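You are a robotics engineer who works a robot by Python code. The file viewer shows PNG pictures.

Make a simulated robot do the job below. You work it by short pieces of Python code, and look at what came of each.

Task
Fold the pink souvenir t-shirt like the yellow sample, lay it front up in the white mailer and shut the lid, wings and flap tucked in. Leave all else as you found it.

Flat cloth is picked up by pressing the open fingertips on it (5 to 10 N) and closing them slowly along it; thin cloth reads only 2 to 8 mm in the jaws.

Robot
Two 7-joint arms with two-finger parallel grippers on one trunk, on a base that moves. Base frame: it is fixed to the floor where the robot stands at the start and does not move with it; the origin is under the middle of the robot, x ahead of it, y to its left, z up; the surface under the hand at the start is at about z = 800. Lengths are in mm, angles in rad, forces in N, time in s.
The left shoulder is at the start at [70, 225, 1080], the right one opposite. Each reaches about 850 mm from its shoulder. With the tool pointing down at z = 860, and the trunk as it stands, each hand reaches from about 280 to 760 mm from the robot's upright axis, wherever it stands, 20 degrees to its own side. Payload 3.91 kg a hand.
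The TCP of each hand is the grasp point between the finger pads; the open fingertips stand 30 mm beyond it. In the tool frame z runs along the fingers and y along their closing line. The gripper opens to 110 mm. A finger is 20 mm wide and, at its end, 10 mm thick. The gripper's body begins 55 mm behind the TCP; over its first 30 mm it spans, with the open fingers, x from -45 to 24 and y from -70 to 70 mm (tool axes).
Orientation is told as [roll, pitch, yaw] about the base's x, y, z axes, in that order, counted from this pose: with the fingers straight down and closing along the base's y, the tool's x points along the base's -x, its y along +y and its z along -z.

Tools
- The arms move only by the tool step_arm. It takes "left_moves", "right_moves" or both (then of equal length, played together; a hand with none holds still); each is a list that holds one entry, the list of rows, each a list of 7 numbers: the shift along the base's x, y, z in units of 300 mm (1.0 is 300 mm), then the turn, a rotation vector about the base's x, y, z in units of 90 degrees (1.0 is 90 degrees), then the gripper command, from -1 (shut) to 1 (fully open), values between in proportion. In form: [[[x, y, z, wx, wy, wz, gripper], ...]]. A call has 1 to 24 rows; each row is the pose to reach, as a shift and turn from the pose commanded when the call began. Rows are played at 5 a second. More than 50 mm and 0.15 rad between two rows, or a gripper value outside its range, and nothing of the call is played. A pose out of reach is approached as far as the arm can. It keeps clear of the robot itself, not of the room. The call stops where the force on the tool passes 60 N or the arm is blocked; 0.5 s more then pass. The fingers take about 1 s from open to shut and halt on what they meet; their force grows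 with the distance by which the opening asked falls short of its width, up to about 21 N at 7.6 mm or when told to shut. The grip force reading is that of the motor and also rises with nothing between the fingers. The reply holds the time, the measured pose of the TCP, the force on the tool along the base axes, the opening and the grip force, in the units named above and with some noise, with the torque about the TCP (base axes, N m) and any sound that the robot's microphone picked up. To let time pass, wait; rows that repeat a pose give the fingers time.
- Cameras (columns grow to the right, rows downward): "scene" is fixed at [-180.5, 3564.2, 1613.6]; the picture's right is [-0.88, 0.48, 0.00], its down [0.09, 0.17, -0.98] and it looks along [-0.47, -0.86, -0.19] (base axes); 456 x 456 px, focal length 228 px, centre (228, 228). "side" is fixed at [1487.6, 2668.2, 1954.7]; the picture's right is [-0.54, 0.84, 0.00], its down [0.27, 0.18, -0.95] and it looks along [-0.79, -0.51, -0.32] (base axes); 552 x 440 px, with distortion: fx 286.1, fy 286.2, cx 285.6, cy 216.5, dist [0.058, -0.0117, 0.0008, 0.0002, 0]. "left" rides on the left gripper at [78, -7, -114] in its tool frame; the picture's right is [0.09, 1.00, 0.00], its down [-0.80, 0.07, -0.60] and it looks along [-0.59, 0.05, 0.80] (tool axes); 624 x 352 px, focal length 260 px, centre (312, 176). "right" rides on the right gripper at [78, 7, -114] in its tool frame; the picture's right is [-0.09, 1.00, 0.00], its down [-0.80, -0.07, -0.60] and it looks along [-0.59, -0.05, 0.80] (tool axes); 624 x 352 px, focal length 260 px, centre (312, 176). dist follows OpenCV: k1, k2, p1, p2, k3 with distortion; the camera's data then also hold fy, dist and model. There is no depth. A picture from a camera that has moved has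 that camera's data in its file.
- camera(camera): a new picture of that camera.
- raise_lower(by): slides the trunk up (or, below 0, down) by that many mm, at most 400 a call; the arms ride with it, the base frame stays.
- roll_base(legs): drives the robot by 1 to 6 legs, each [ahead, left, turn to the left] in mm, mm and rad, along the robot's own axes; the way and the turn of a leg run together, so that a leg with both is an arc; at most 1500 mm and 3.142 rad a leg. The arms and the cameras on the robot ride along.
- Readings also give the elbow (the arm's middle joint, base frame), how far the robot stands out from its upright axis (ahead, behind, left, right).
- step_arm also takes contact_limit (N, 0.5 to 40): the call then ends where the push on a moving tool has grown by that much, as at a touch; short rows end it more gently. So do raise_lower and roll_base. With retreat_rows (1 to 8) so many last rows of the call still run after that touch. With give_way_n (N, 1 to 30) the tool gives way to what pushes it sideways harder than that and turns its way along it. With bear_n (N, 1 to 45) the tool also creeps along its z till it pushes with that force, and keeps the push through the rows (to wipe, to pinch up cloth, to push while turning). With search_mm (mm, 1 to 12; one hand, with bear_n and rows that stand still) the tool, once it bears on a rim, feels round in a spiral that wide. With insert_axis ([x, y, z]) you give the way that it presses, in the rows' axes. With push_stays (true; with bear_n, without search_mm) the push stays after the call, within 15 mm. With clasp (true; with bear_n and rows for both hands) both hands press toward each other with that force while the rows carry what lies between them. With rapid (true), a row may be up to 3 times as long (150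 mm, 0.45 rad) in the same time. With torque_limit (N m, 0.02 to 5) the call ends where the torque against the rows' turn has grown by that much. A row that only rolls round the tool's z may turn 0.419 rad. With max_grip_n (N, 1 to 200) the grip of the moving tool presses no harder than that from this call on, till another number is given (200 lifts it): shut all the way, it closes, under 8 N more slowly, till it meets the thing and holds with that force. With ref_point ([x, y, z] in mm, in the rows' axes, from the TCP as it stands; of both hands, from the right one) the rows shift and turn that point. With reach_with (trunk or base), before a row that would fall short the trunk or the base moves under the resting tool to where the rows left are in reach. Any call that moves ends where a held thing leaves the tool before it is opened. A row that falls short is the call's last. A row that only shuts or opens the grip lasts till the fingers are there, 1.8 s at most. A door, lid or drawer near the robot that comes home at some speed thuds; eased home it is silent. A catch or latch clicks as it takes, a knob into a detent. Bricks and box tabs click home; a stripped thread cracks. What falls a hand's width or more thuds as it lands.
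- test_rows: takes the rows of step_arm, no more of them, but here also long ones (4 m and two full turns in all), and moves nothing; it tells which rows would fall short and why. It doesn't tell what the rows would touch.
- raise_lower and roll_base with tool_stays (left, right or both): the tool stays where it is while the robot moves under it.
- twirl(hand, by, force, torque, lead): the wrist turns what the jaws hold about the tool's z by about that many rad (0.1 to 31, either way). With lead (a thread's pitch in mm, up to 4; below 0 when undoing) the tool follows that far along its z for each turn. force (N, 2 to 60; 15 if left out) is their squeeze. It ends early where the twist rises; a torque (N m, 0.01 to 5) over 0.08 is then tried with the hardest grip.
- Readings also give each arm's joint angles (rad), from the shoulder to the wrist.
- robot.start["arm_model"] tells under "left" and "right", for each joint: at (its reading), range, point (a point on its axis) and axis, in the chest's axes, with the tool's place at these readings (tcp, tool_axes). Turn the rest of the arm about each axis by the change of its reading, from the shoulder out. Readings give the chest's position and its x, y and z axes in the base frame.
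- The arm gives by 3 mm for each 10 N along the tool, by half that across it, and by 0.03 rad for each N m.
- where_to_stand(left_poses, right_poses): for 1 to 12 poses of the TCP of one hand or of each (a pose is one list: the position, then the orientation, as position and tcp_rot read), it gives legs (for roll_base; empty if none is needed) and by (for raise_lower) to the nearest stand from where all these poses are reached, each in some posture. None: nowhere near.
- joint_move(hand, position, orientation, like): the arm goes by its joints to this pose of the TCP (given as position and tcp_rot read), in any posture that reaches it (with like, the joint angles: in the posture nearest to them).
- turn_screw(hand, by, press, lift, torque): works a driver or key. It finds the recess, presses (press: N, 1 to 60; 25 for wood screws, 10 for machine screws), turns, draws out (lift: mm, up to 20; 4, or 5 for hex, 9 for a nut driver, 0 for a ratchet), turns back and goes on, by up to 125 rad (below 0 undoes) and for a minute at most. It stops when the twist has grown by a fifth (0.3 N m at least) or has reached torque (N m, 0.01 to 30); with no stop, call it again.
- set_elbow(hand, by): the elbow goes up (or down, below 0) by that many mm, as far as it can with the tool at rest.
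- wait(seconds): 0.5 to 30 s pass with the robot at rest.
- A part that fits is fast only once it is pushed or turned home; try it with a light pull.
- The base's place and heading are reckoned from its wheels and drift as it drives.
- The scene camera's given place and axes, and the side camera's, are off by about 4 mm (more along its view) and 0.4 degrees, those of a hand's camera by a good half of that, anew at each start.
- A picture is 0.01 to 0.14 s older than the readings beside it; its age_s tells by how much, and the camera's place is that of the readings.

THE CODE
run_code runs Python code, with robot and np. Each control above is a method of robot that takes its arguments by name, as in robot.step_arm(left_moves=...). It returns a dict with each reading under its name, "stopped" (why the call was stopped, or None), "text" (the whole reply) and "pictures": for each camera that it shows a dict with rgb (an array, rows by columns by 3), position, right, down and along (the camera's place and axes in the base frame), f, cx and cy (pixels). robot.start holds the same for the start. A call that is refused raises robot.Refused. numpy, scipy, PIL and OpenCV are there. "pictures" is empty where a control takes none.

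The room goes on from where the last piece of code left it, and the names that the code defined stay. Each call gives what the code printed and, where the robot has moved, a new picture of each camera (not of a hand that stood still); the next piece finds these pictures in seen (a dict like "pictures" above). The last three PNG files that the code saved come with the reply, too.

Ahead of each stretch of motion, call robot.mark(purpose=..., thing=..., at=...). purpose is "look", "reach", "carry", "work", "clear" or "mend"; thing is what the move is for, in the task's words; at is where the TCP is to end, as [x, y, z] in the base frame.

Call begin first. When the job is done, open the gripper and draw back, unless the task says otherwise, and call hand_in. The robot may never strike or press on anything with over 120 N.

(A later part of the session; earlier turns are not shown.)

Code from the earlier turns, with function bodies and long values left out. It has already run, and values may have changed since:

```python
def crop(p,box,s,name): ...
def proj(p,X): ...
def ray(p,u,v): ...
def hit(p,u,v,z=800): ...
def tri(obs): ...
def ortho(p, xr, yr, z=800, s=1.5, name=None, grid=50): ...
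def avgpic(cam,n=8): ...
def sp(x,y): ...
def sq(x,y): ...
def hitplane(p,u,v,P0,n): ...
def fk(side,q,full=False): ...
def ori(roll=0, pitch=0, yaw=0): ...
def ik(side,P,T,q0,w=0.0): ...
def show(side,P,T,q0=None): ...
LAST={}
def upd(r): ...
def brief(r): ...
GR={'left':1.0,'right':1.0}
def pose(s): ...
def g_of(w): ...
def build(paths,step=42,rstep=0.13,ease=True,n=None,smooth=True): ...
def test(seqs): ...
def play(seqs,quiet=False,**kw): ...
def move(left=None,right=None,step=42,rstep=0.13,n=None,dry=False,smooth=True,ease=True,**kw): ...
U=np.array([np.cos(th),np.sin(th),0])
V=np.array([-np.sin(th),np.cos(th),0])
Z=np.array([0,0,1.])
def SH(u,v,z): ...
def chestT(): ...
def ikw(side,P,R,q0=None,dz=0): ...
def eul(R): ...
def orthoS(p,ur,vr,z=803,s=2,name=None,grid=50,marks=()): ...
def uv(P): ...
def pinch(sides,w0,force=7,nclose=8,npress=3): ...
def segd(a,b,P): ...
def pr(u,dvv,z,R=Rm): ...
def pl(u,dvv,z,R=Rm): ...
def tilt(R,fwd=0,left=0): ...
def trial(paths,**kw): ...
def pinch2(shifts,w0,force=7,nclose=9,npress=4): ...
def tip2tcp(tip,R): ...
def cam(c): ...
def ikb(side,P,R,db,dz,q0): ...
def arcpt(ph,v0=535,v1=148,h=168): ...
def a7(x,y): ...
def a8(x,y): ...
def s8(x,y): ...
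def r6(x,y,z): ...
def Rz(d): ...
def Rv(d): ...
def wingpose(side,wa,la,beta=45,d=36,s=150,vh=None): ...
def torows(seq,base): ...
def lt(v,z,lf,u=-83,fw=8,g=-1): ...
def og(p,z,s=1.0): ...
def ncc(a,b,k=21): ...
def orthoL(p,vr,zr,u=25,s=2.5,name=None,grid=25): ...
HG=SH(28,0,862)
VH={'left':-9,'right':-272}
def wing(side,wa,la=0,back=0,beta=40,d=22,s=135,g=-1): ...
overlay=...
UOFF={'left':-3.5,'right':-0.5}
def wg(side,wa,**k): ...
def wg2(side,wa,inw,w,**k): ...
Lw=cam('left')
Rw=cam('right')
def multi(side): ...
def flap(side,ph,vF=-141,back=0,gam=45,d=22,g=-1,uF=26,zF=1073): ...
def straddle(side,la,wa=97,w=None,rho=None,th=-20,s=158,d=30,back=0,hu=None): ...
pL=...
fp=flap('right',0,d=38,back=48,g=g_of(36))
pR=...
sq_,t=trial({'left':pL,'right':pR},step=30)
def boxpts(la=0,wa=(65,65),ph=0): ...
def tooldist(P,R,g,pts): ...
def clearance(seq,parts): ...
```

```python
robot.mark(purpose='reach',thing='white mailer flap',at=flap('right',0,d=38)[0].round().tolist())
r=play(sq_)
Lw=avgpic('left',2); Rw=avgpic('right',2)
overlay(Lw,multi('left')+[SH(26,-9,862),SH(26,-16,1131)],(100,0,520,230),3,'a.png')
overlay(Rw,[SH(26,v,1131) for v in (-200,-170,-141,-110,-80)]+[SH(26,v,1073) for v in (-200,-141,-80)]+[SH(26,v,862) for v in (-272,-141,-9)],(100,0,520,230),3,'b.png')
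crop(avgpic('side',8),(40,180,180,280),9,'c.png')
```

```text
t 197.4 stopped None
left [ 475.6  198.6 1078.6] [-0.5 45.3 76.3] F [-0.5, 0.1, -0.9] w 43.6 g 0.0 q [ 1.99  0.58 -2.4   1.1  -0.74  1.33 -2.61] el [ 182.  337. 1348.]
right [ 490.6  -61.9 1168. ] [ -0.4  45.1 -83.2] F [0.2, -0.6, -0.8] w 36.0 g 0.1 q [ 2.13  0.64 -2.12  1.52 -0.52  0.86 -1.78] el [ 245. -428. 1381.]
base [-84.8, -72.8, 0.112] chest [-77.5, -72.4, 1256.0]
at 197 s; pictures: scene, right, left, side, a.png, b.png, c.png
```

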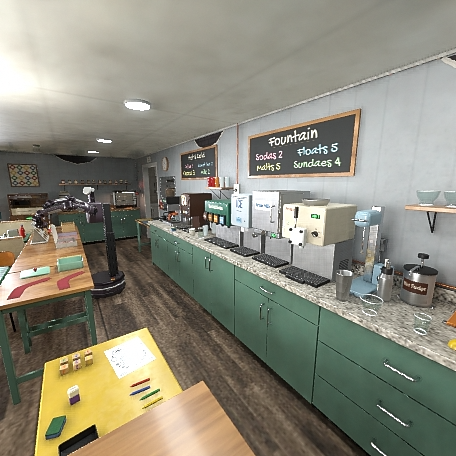

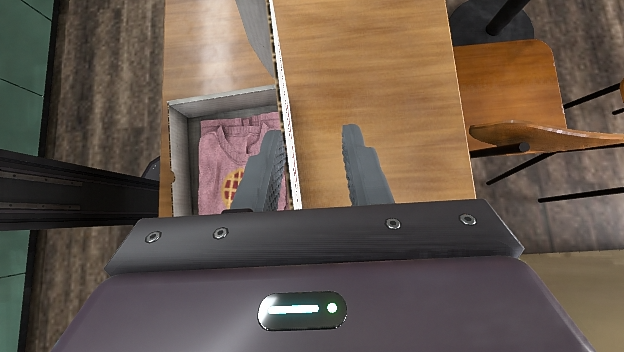

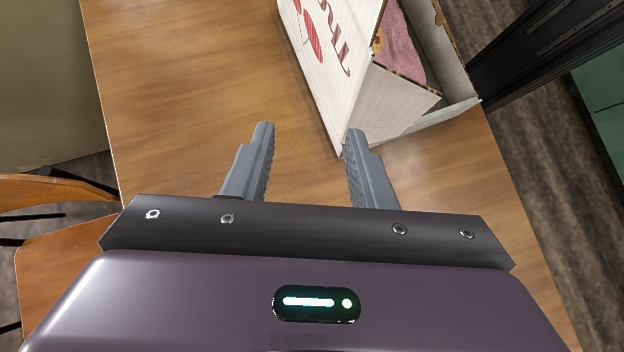

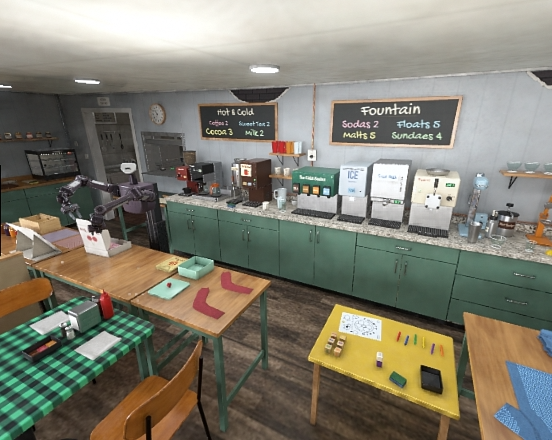

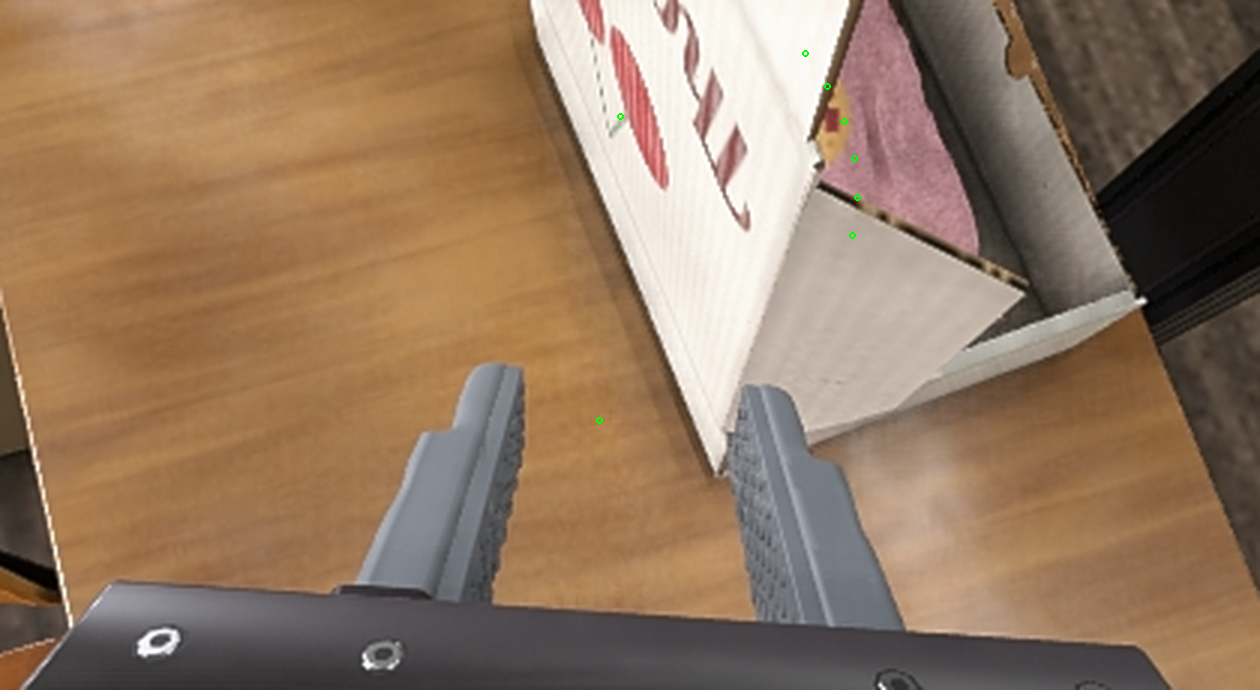

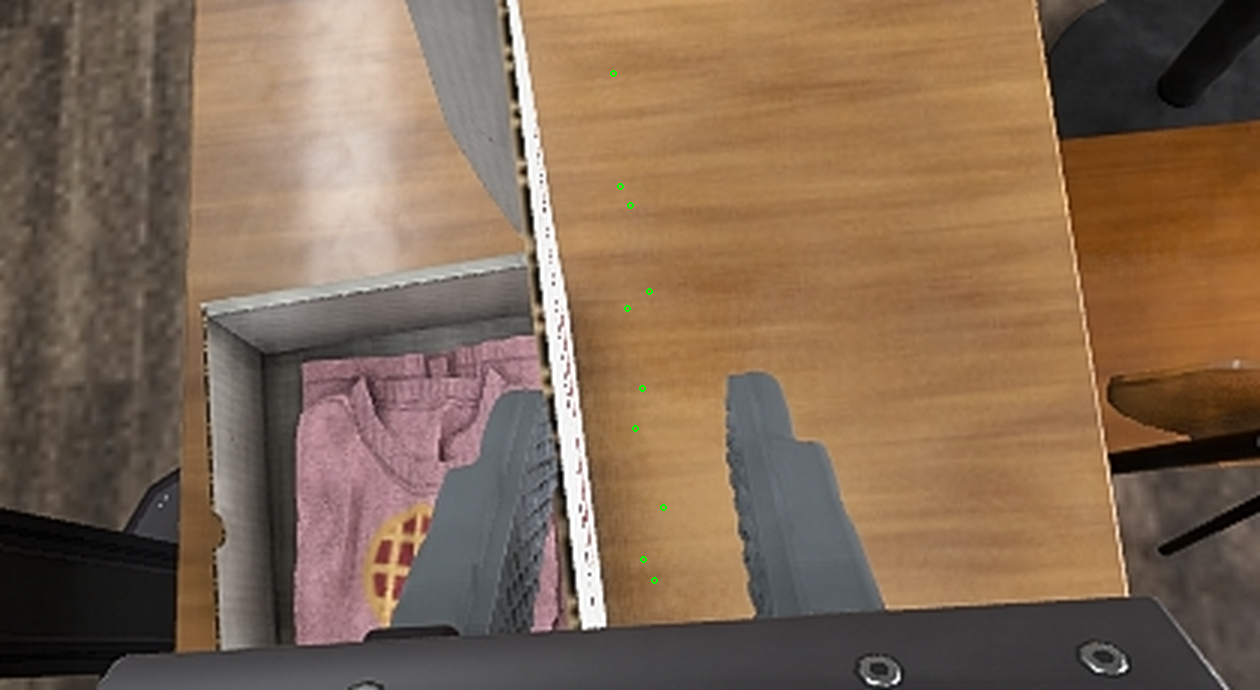

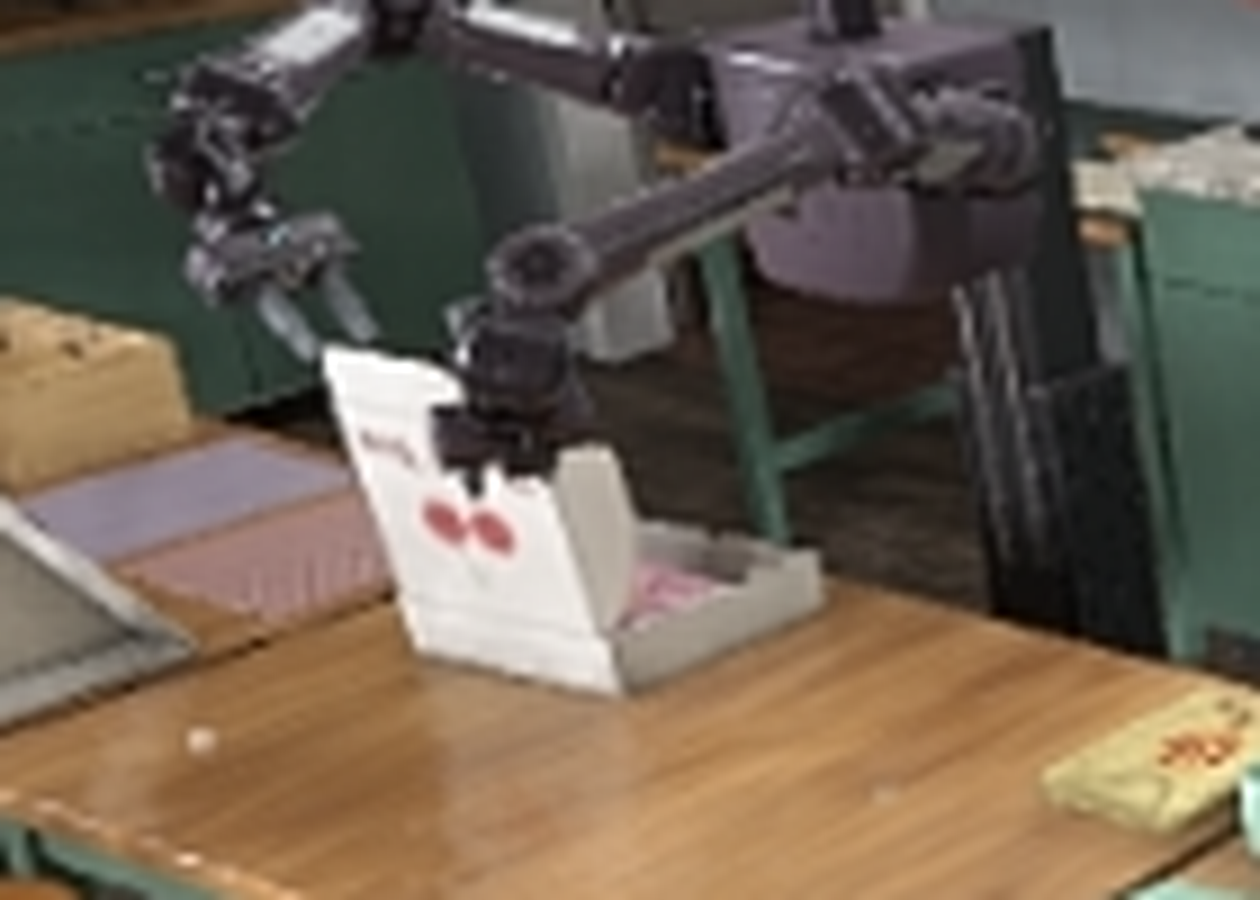

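```python
def Lq(x,y): return (Lw,100+x/3,y/3)
def Rq(x,y): return (Rw,100+x/3,y/3)
print(uv(Lw['position']),uv(Rw['position']))
print('front-left top corner',uv(hit(*Lq(1145,301),862)),uv(hit(*Rq(201,305),862)))
print('front wall (R)',[uv(hit(*Rq(*q),862)) for q in [(206,330),(212,510),(215,550),(218,640)]])
print('left wall outer (R)',[uv(hit(*Rq(*q),862)) for q in [(205,303),(520,255)]])
print('back wall bottom (L)',[uv(hit(*Lq(*q),800)) for q in [(718,476),(533,25)]])
print('front wall (L)',[uv(hit(*Lq(*q),862)) for q in [(1136,296),(1030,78),(998,5)]])
print('flap top edge (R)',[uv(hit(*Rq(*q),1130)) for q in [(503,5),(537,320),(574,620)]])
print('lid top-left corner (L)',[uv(hit(*Lq(820,163),z)) for z in (1068,1073,1078)])
print('wing corner (L)',[uv(hit(*Lq(1027,287),z)) for z in (1048,1053,1058)])
crop(Rw,(140,0,340,230),5,'a.png')
```

```text
[  59.7   90.1 1213.4] [  34.6 -219.3 1303.5]
front-left top corner [-252.6    5.   862. ] [-252.8    7.3  862. ]
front wall (R) [array([-249.1,   -9.4,  862. ]), array([-242.7, -123.2,  862. ]), array([-240.3, -147.4,  862. ]), array([-237.3, -200.4,  862. ])]
left wall outer (R) [array([-250.2,    8.4,  862. ]), array([-51.3,  21.5, 862. ])]
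back wall bottom (L) [array([-33.5,  20.7, 800. ]), array([ -10. , -269.1,  800. ])]
front wall (L) [array([-249.1,    1.4,  862. ]), array([-239.9, -125. ,  862. ]), array([-238.5, -169.2,  862. ])]
flap top edge (R) [array([-9.00e-01, -5.67e+01,  1.13e+03]), array([   4.3, -141.5, 1130. ]), array([   9.7, -212.4, 1130. ])]
lid top-left corner (L) [array([ -13.5,    8.5, 1068. ]), array([ -11. ,   11.3, 1073. ]), array([  -8.5,   14.1, 1078. ])]
wing corner (L) [array([ -60.9,   39.4, 1048. ]), array([ -57.3,   40.9, 1053. ]), array([ -53.6,   42.4, 1058. ])]
at 197 s; pictures: a.png
```

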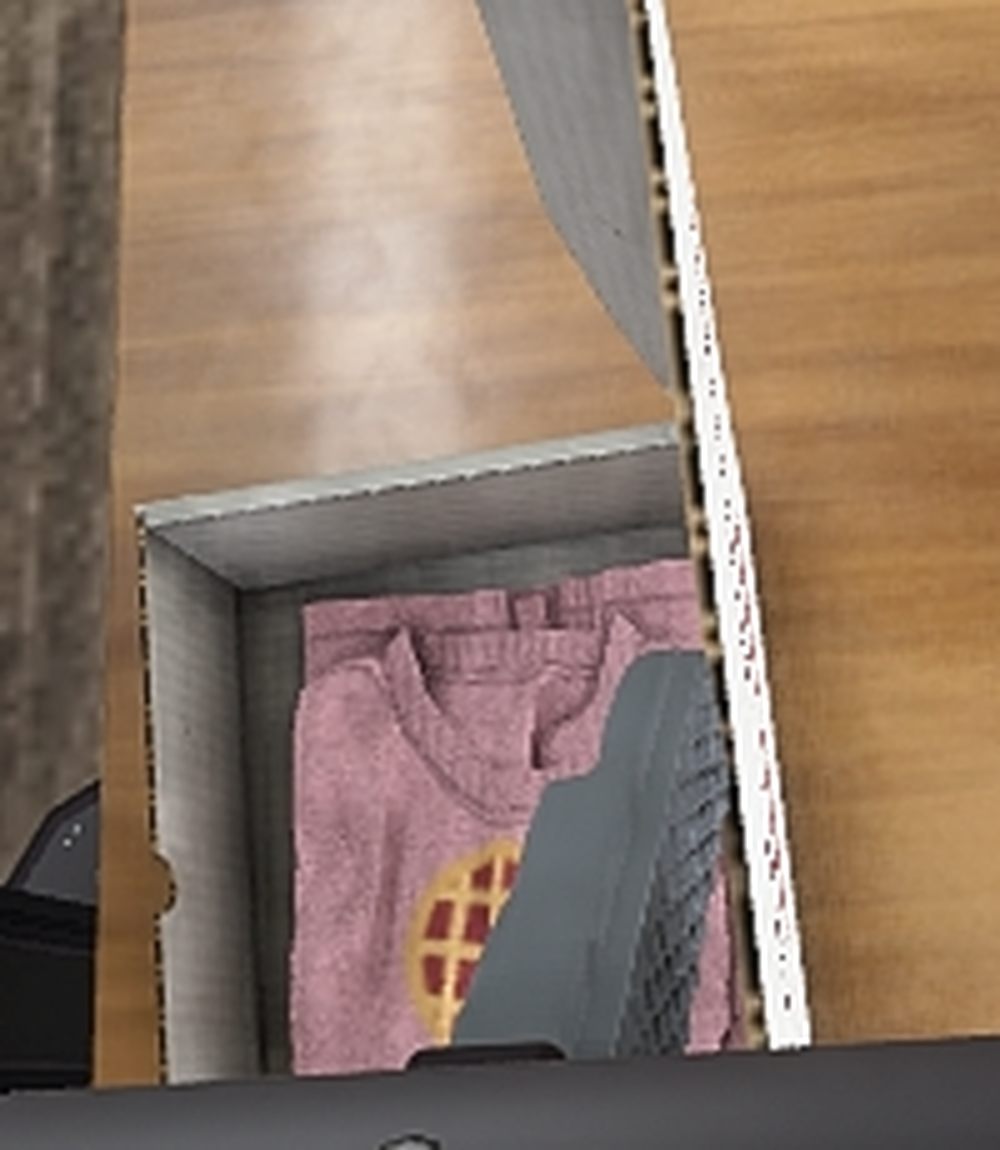

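```python
BX=dict(u=-25.5,v=-124.,yaw=3.8)
def B(P,R=None,bx=None):
    """box-frame pose (P relative to hinge centre, along U,V,Z) -> base frame"""
    bx=bx or BX; Q=Rz(bx['yaw']); Pw=SH(bx['u'],bx['v'],862)+Q@P
    return Pw if R is None else (Pw,Q@R)
HW=131.5; LL=211.
def flapB(ph,la=-6.3,back=0,d=38,g=-1,gam=45,off=0):
    R=tilt(ori(0,0,6.8-90),0,90-gam); P=Z*d-(30+back)*R[:,2]+off*U
    return (*B(Rv(-la)@(LL*Z+Rv(-ph)@P),Rv(-la-ph)@R),g)
def boxpts(la=0,wa=(52,52),ph=0,bx=None):
    P={}; ss=np.arange(0,212,6.); vv=np.arange(-HW,HW+1,6.)
    def W(a,l=la): return np.array([B(Rv(-l)@(p[0]*U+p[1]*V+p[2]*Z),bx=bx) for p in a]) if len(a)<50 else (B(np.zeros(3),bx=bx)+(Rz((bx or BX)['yaw'])@Rv(-l)@(a[:,0:1]*U+a[:,1:2]*V+a[:,2:3]*Z).T).T)
    P['lid']=W(np.array([[0,v,s] for v in vv for s in ss]))
    P['flap']=W(np.array([[-d*np.sin(np.radians(ph)),v,LL+d*np.cos(np.radians(ph))] for v in vv[1:-1] for d in np.arange(0,58,4.)]))
    for k,sg in enumerate((1,-1)):
        a=np.radians(wa[k]); pts=[]
        for s in ss:
            dm=np.interp(s,[4,12,23,43,95,190,210],[0,14,24,35,55,55,0])
            pts+=[[-d*np.sin(a),sg*HW+sg*d*np.cos(a),s] for d in np.r_[np.arange(0,dm,4.),dm]]
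        P['wing'+'LR'[k]]=W(np.array(pts))
    P['walls']=W(np.array([[u,v,0] for u in np.arange(-219,1,5.) for v in (145,136,-136,-145)]+[[-218,v,0] for v in np.arange(-145,146,5.)]),0)
    return P
pR=[flapB(0,back=48,g=g_of(34)),flapB(0,back=22,g=g_of(28)),flapB(0,g=g_of(20))]
sq_,t=trial({'right':pR},step=14); print(t,clearance(sq_['right'],boxpts(-6.3)))
sq2,t2=trial({'right':pR+[flapB(a) for a in (20,40,60,68)]},step=14); print(t2)
if 'short' not in t:
    robot.mark(purpose='reach',thing='white mailer flap',at=pR[-1][0].round().tolist())
    r=play(sq_)
    Rw=cam('right'); overlay(Rw,[B(Rv(6.3)@(268*Z+v*V)) for v in (-60,-30,0,30,60)],(200,0,420,230),4,'b.png')
```

```text
every row is in reach {'lid': 'f33@6 b67@6', 'flap': 'f10@6 b11@6', 'wingL': 'f133@6 b210@6', 'wingR': 'f104@0 b78@6', 'walls': 'f275@6 b281@6'}
every row is in reach
t 199.6 stopped None
left [ 477.3  200.8 1078.2] [-0.3 45.3 76.6] F [0.1, -0.1, 0.1] w 43.6 g 0.1 q [ 1.99  0.57 -2.4   1.1  -0.74  1.33 -2.6 ] el [ 184.  335. 1346.]
right [ 463.3  -12.7 1130.2] [ -8.7  44.7 -86. ] F [0.8, 0.4, 0.8] w 25.0 g 0.0 q [ 2.02  0.53 -2.08  1.5  -0.5   0.85 -1.72] el [ 268. -400. 1364.]
base [-84.9, -72.8, 0.112] chest [-78.1, -71.3, 1257.2]
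at 200 s; pictures: scene, right, side, b.png
```

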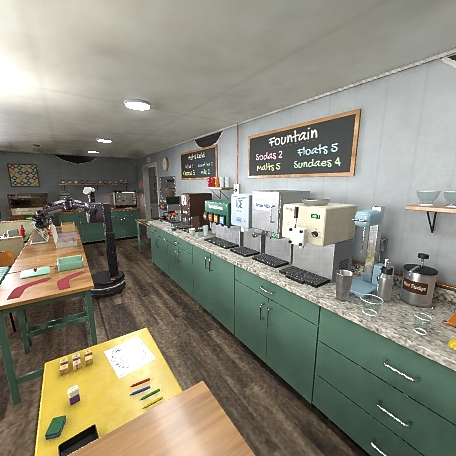

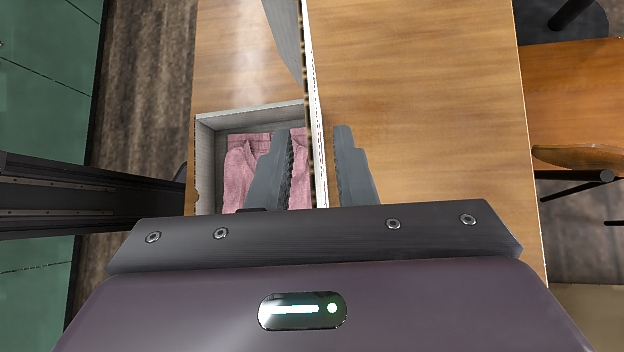

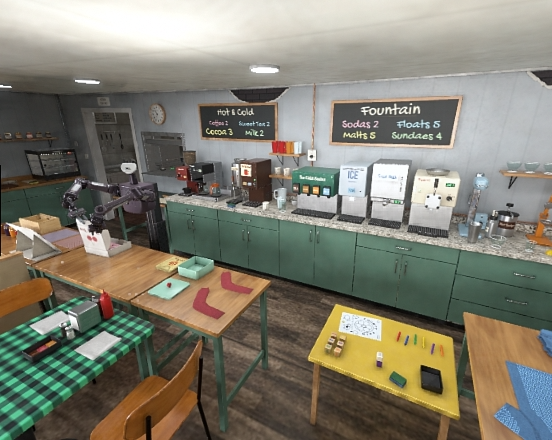

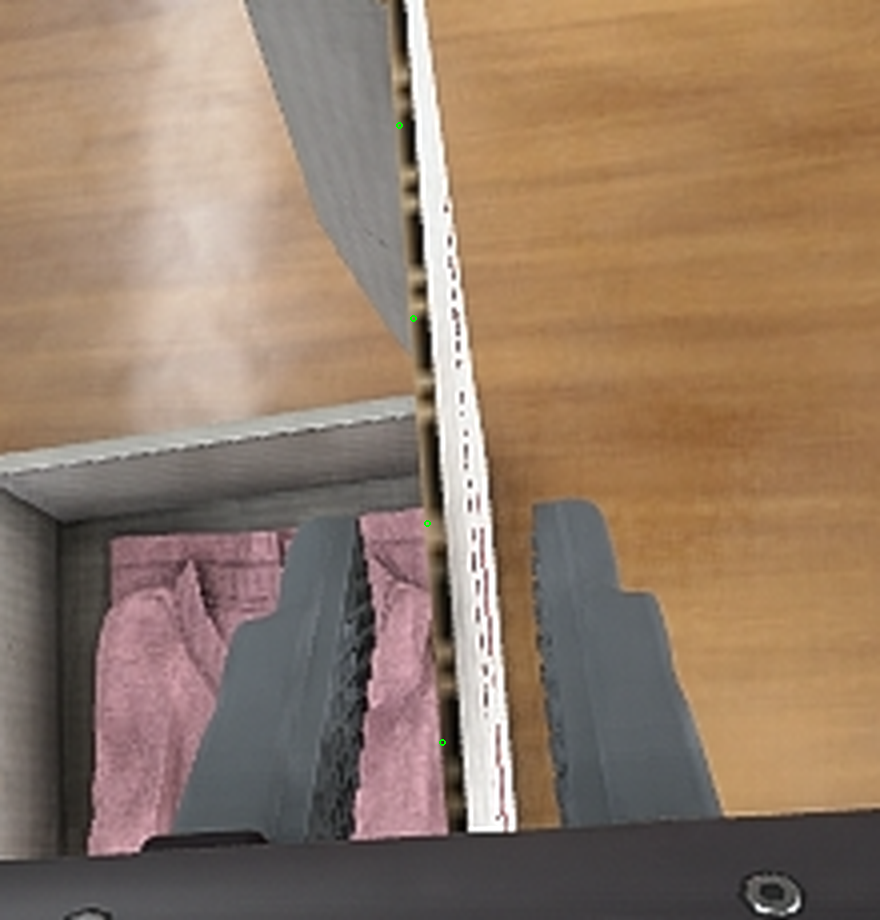

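```python
robot.mark(purpose='work',thing='white mailer flap',at=flapB(68)[0].round().tolist())
r=upd(robot.step_arm(right_moves=[[[0,0,0,0,0,0,-1]]],max_grip_n=14)); GR['right']=-1; brief(r)
r=move(right=[flapB(a) for a in (17,34,51,68)],rstep=0.1); print(r['right_moment'])
crop(cam('left'),(150,0,624,200),2.6,'a.png'); crop(avgpic('side',8),(40,180,180,280),9,'c.png')
```

```text
t 200.5 stopped None
left [ 477.3  200.5 1078.1] [-0.3 45.3 76.6] F [-0.8, 0.4, 0.7] w 43.6 g 0.1 q [ 1.99  0.57 -2.4   1.1  -0.74  1.33 -2.6 ] el [ 184.  335. 1346.]
right [ 463.4  -13.  1130. ] [ -8.9  44.7 -86.1] F [0.4, -0.2, -1.3] w 2.7 g 13.1 q [ 2.02  0.53 -2.08  1.5  -0.5   0.86 -1.72] el [ 271. -395. 1366.]
base [-84.9, -72.8, 0.112] chest [-78.1, -71.6, 1257.2]
t 203.7 stopped None
left [ 476.7  199.1 1077.9] [-0.3 45.2 76.6] F [-0.5, 0.6, -0.4] w 43.6 g 0.1 q [ 1.99  0.57 -2.4   1.09 -0.74  1.33 -2.6 ] el [ 186.  337. 1349.]
right [ 405.2  -24.7 1104. ] [ 69.6  19.4 -38.2] F [-0.6, -0.8, 6.2] w 2.7 g 12.7 q [ 1.92  0.93 -2.24  2.24  0.1  -0.31 -2.75] el [ 219. -496. 1311.]
base [-84.9, -72.8, 0.112] chest [-80.2, -72.8, 1256.1]
[-0.02, 0.02, -0.22]
at 204 s; pictures: scene, right, side, a.png, c.png
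```

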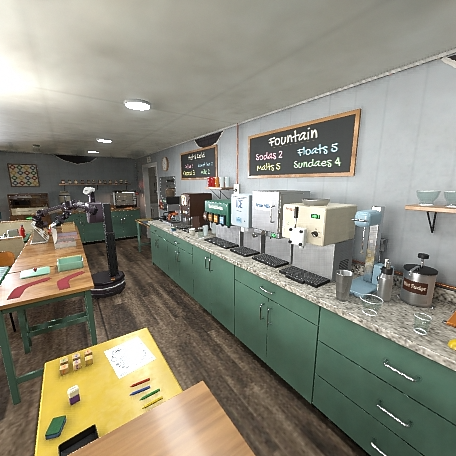

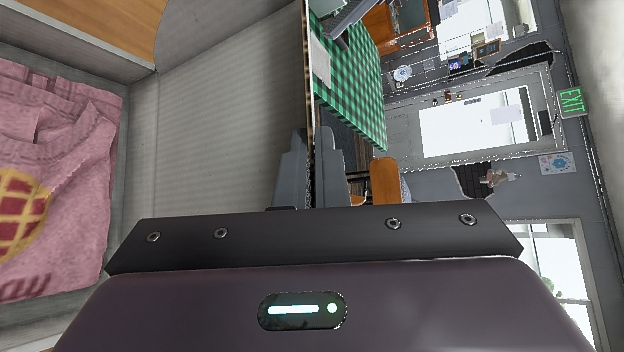

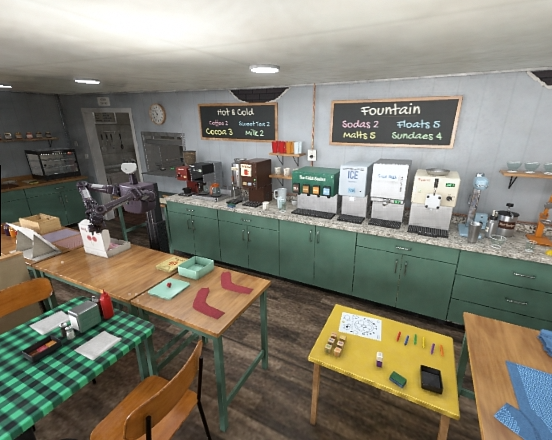

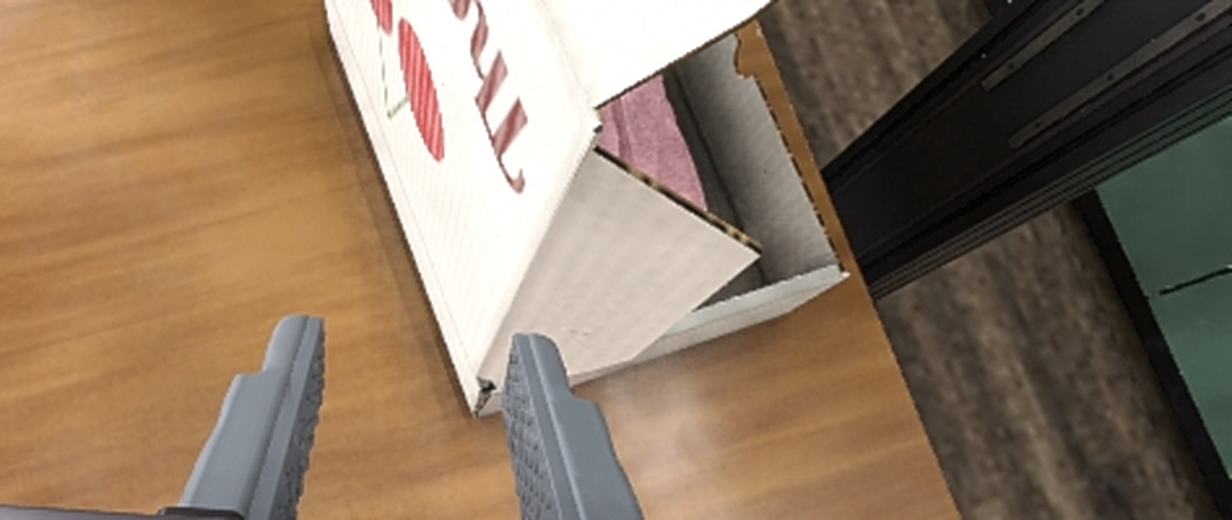

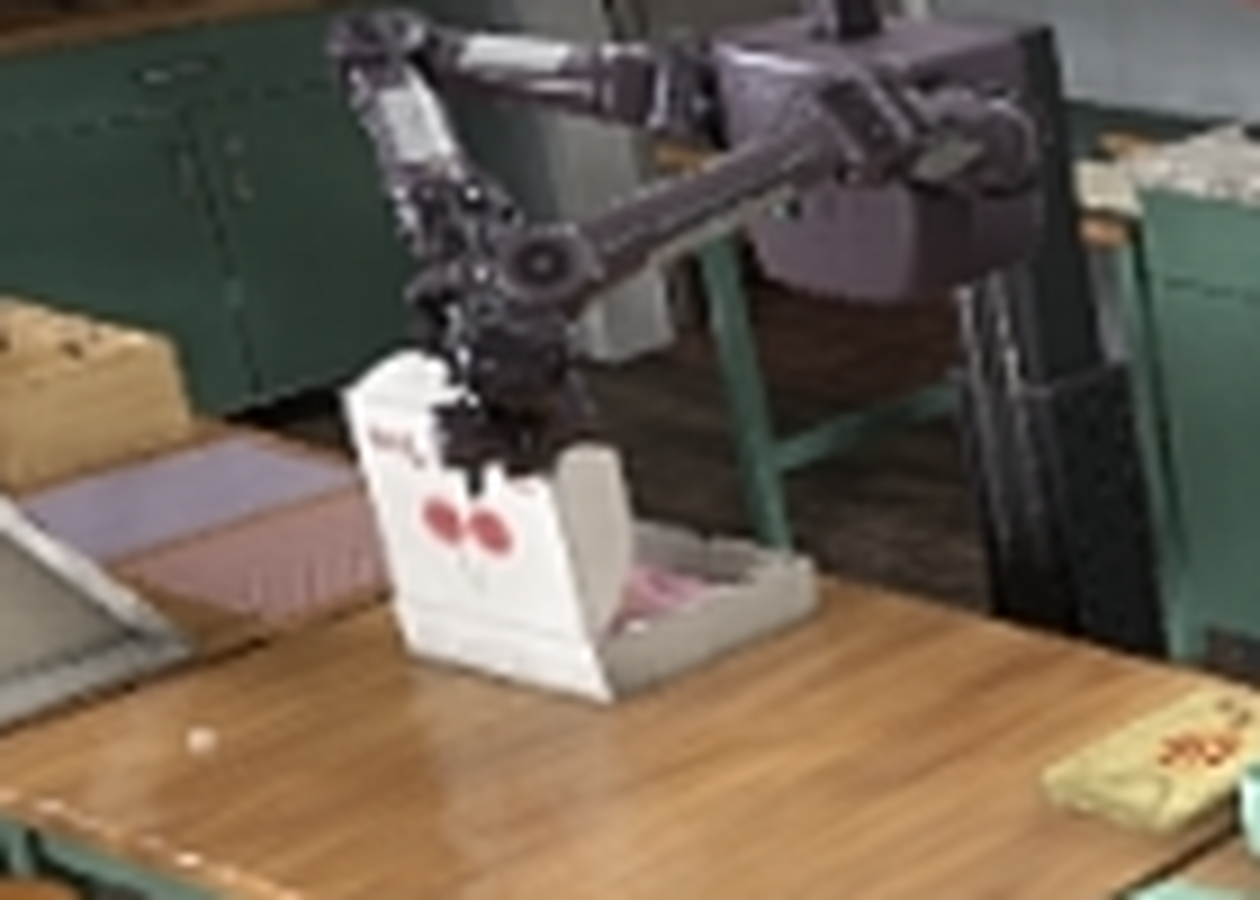

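```python
P68,R68,_=flapB(68)
def fcorner(ph): return B(Rv(6.3)@(LL*Z+Rv(-ph)@(31*Z+1.5*U)))
nf=Rz(BX['yaw'])@Rv(6.3-68)@(-U)
def fpush(ph,w): return (P68+fcorner(ph)-fcorner(68)+nf*(w-3)/2+1.0*Z,R68,g_of(w))
pR=[fpush(68,20),fpush(78,34),fpush(90,38),fpush(100,38),fpush(108,38)]
sq_,t=trial({'right':pR},step=6); print(t,len(sq_['right']),clearance(sq_['right'][-2:],boxpts(-4,ph=104)))
if 'short' not in t:
    r=play(sq_,max_grip_n=200); print(r['right_moment'])
    crop(cam('left'),(150,0,624,200),2.6,'a.png'); crop(avgpic('side',8),(40,180,180,280),9,'c.png')
```

```text
every row is in reach 8 {'lid': 'f18@1 b53@1', 'flap': 'f0@1 b9@1', 'wingL': 'f129@1 b202@1', 'wingR': 'f101@1 b66@1', 'walls': 'f198@1 b149@1'}
t 205.8 stopped None
left [ 476.3  199.3 1077.8] [-0.3 45.3 76.6] F [0.6, -0.7, 0.4] w 43.6 g 0.0 q [ 1.98  0.57 -2.4   1.09 -0.74  1.33 -2.6 ] el [ 186.  337. 1349.]
right [ 394.4  -27.3 1068.6] [ 70.6  19.2 -37.4] F [-0.6, -1.1, 11.2] w 40.8 g 5.2 q [ 1.82  0.91 -2.31  2.22  0.25 -0.32 -2.88] el [ 226. -492. 1294.]
base [-84.9, -72.8, 0.112] chest [-80.1, -72.0, 1257.9]
[0.25, -0.4, -0.03]
at 206 s; pictures: scene, right, side, a.png, c.png
```

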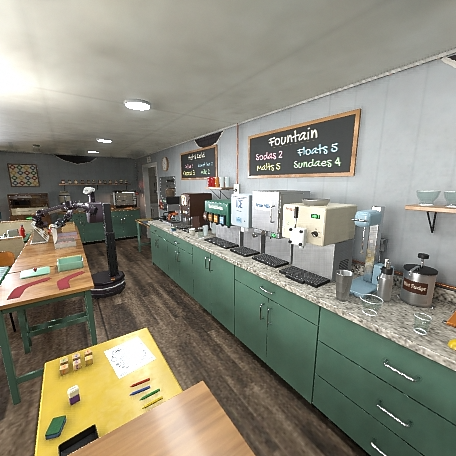

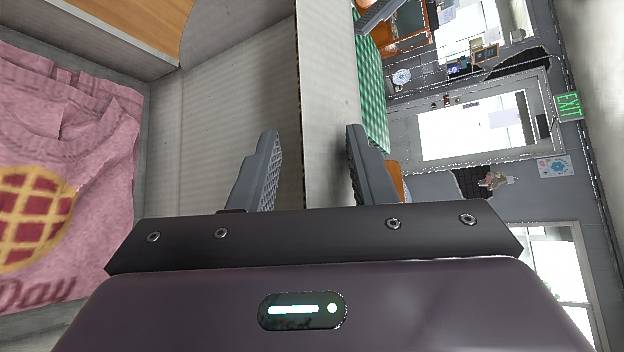

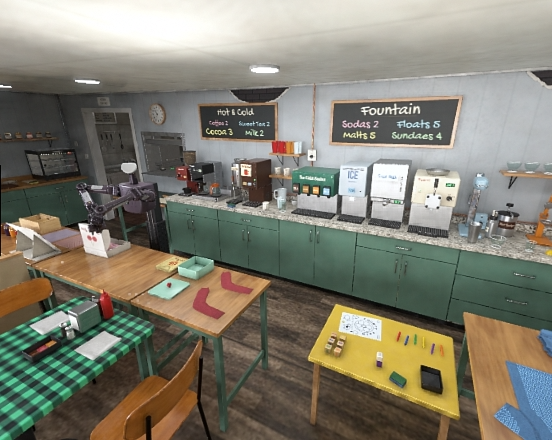

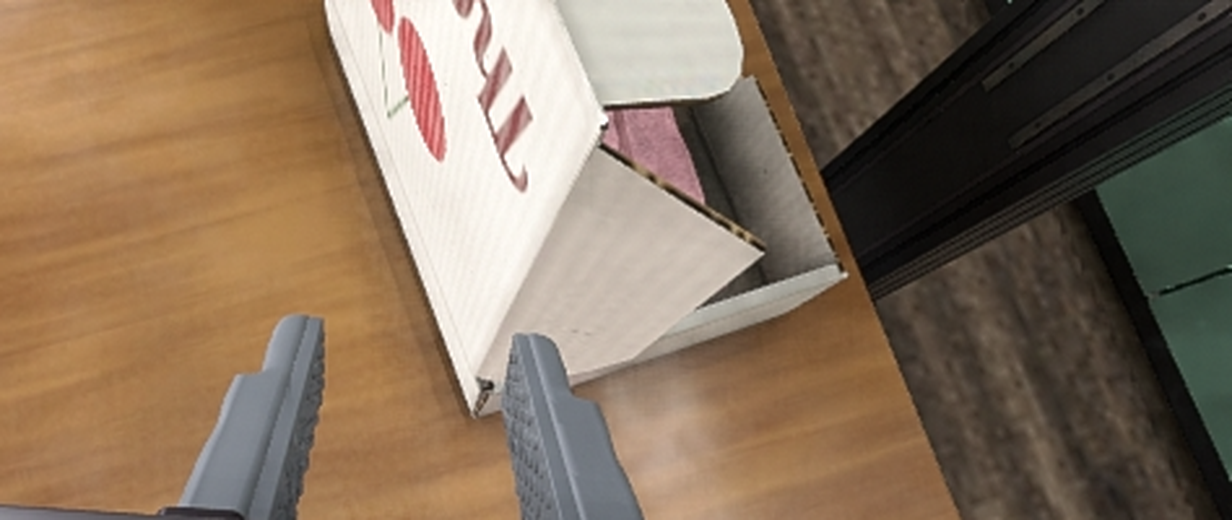

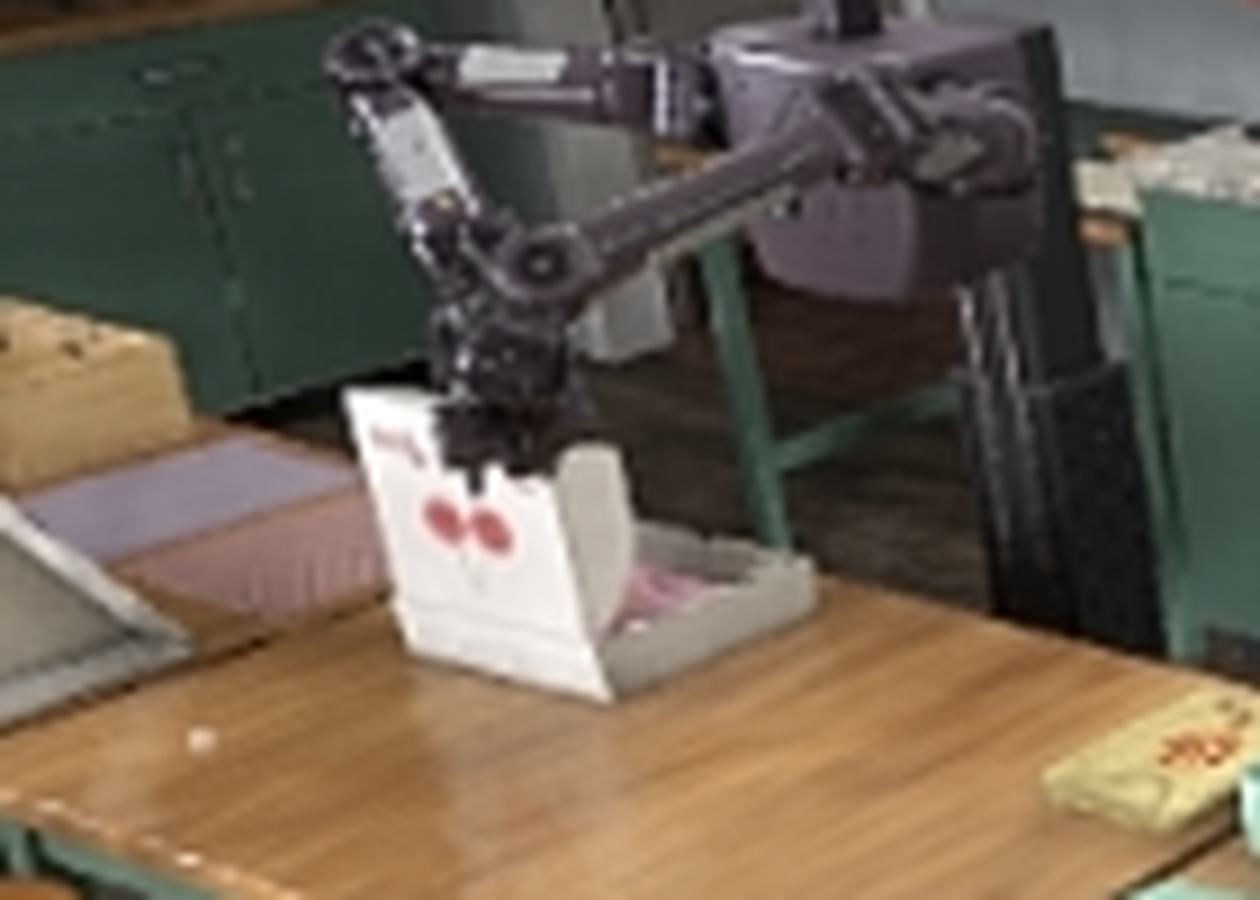

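```python
print(BX, GR)
print(pose('left'),pose('right'))
crop(avgpic('side',8),(40,180,180,280),9,'c.png')
from PIL import Image
Image.fromarray(avgpic('left',3)['rgb'].astype(np.uint8)).resize((1248,704)).save('l.png')
Image.fromarray(avgpic('right',3)['rgb'].astype(np.uint8)).resize((1248,704)).save('r.png')
```

```text
{'u': -25.5, 'v': -124.0, 'yaw': 3.8} {'left': -0.19999999999999996, 'right': -0.3090909090909091}
(array([ 476.3,  199.3, 1077.8]), array([[-0.16289676, -0.9736054 , -0.1598661 ],
       [-0.68400506,  0.22821079, -0.69286139],
       [ 0.71105676, -0.00351566, -0.70312582]])) (array([ 394.4,  -27.3, 1068.6]), array([[-0.75068516,  0.44813791,  0.48543199],
       [ 0.5730468 ,  0.07602753,  0.81598847],
       [ 0.32876917,  0.89072568, -0.31387673]]))
at 206 s; pictures: c.png, l.png, r.png
```

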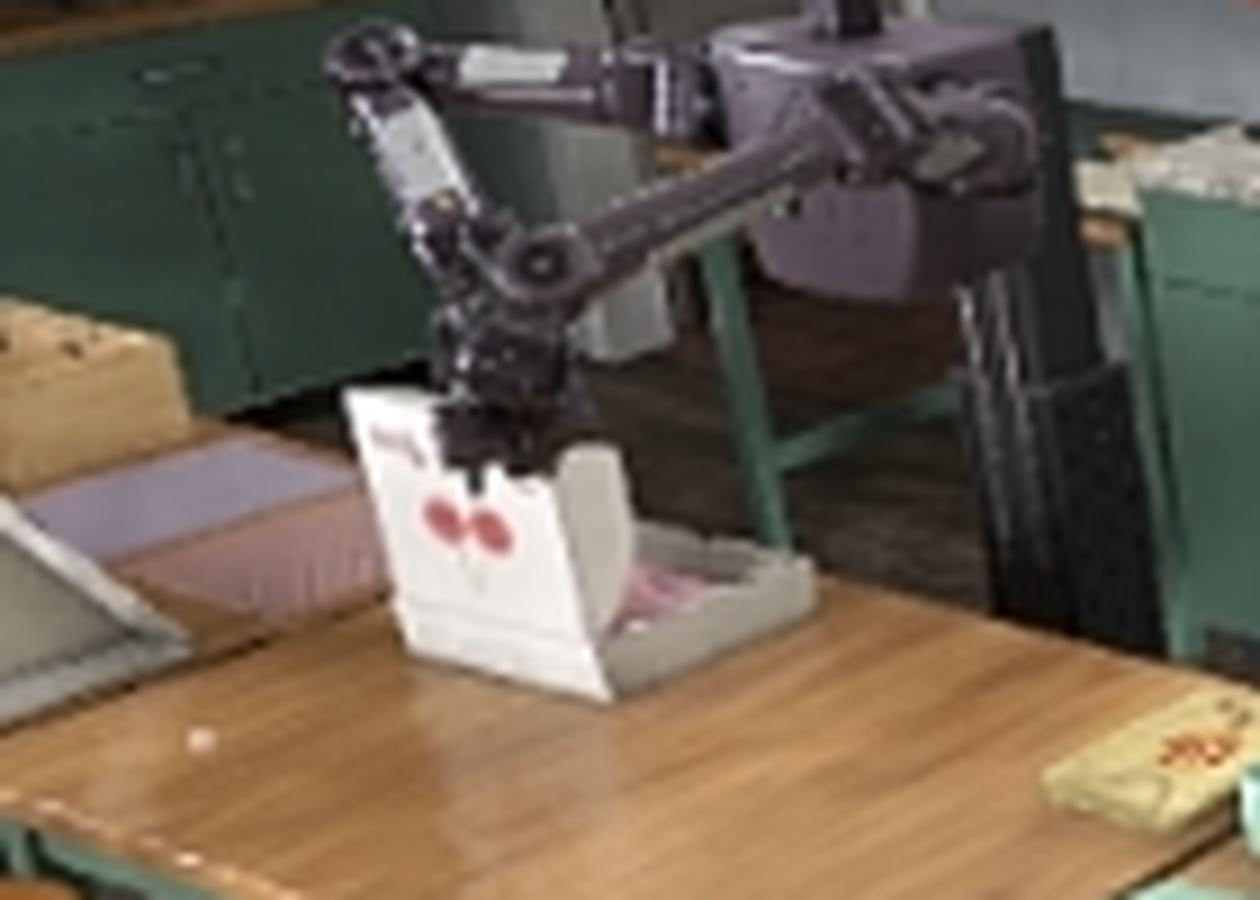

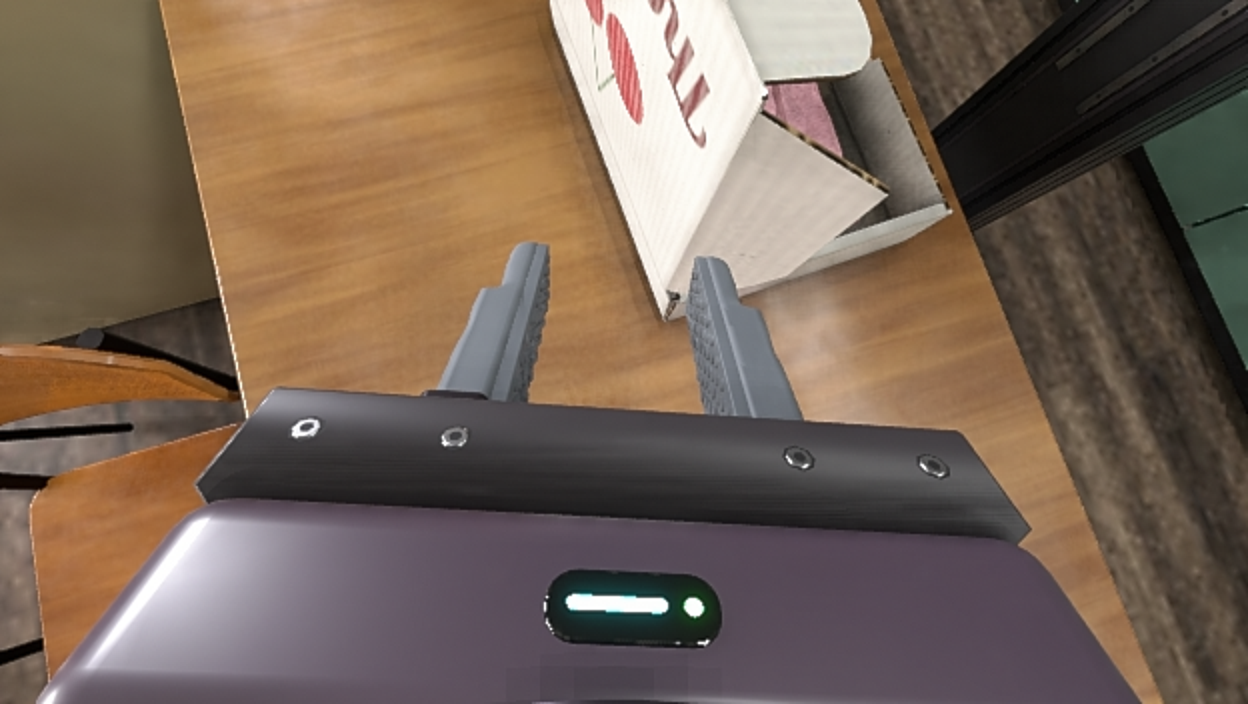

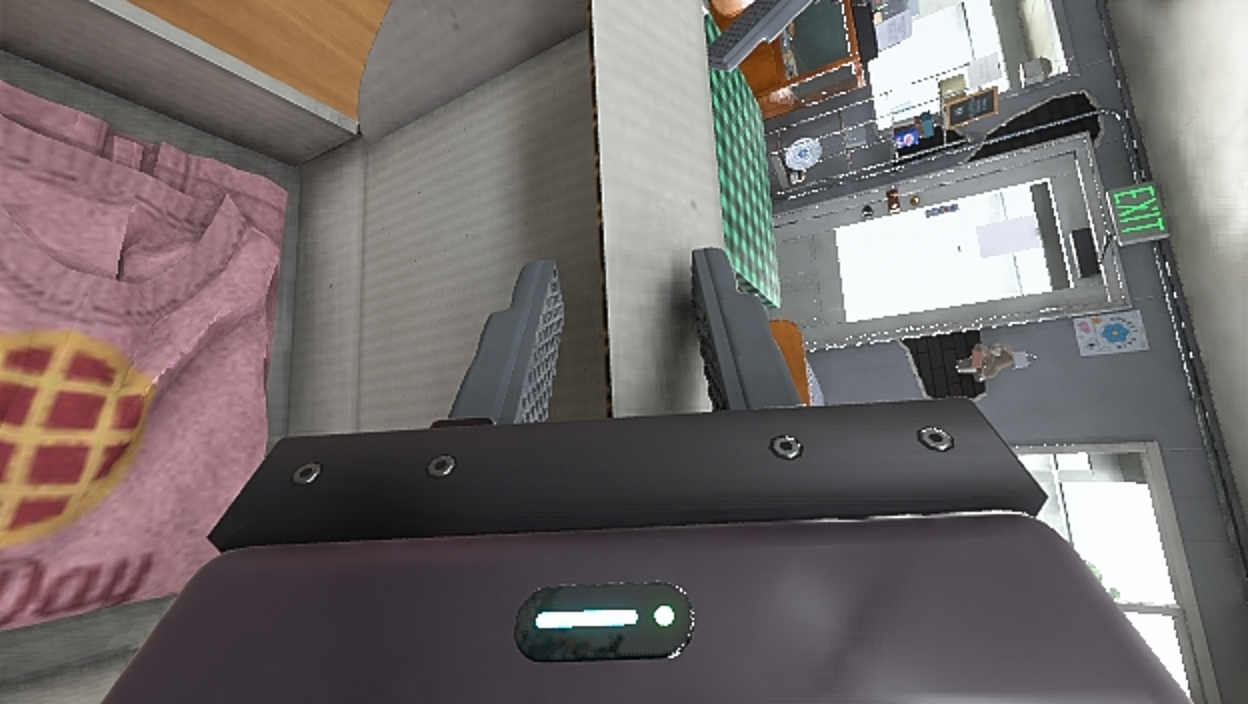

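```python
print(P68,R68,nf,uv(P68))
for ph in (108,100,90,80,68,55,45,35): print(ph,uv(fpush(ph,38)[0]),uv(flapB(ph)[0]))
print(LAST.keys())
print(HG,UOFF,VH,HW,LL)
```

```text
[ 405.7762908   -24.32949965 1099.79804317] [[-0.74204045  0.46599806  0.48189395]
 [ 0.5805137   0.08720917  0.8095668 ]
 [ 0.33523099  0.88047735 -0.33523099]] [-0.46599806 -0.08720917 -0.88047735] [ -53.  -147.1 1099.8]
108 [ -65.4 -147.9 1064.6] [ -58.8 -147.5 1059.7]
100 [ -65.7 -147.9 1068.9] [ -60.  -147.5 1067.9]
90 [ -65.3 -147.9 1074.3] [ -59.7 -147.5 1078.2]
80 [ -64.  -147.8 1079.5] [ -57.7 -147.4 1088.3]
68 [ -61.3 -147.6 1085.4] [ -53.  -147.1 1099.8]
55 [ -57.  -147.4 1091. ] [ -45.4 -146.6 1110.8]
45 [ -52.9 -147.1 1094.5] [ -37.9 -146.1 1117.9]
35 [ -48.3 -146.8 1097.3] [ -29.4 -145.5 1123.7]
dict_keys(['stopped', 'text', 'clock', 'left_position', 'left_tcp_rot', 'left_contact_force', 'left_moment', 'left_width', 'left_gripper_force', 'left_joint angles', 'left_elbow', 'right_position', 'right_tcp_rot', 'right_contact_force', 'right_moment', 'right_width', 'right_gripper_force', 'right_joint angles', 'right_elbow', 'trunk travel left (down, up)', 'robot x, y, heading', 'stands out', 'chest position', 'chest axes', "right joints allow a turn about the tool's z of", "left joints allow a turn about the tool's z of", 'left_mean force', 'right_mean force', 'stopped in row 13 (left hand)', 'stopped in row 4 (right hand)'])
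[468.80303423 131.31531111 862.        ] {'left': -3.5, 'right': -0.5} {'left': -9, 'right': -272} 131.5 211.0
at 206 s; pictures: none, as the robot has not moved
```

```python
pl=avgpic('left',4); pr=avgpic('right',4)
crop(pl,(260,0,500,180),5,'l.png')
crop(pr,(60,0,380,220),4,'r.png')
print('back-left hinge corner',uv(hit(pl,674/2,298/2,862)),'bottom',uv(hit(pl,668/2,320/2,800)),'front-left top',uv(hit(pl,949/2,210/2,862)))
print('right cam: wall top at hinge',uv(hit(pr,358/2,130/2,862)),uv(hit(pr,130/2,5/2,862)))
```

```text
back-left hinge corner [-21.3  15.9 862. ] bottom [-25.2  19.4 800. ] front-left top [-239.9    7.3  862. ]
right cam: wall top at hinge [-21.6  20.4 862. ] [-125.7   19.3  862. ]
at 206 s; pictures: l.png, r.png
```

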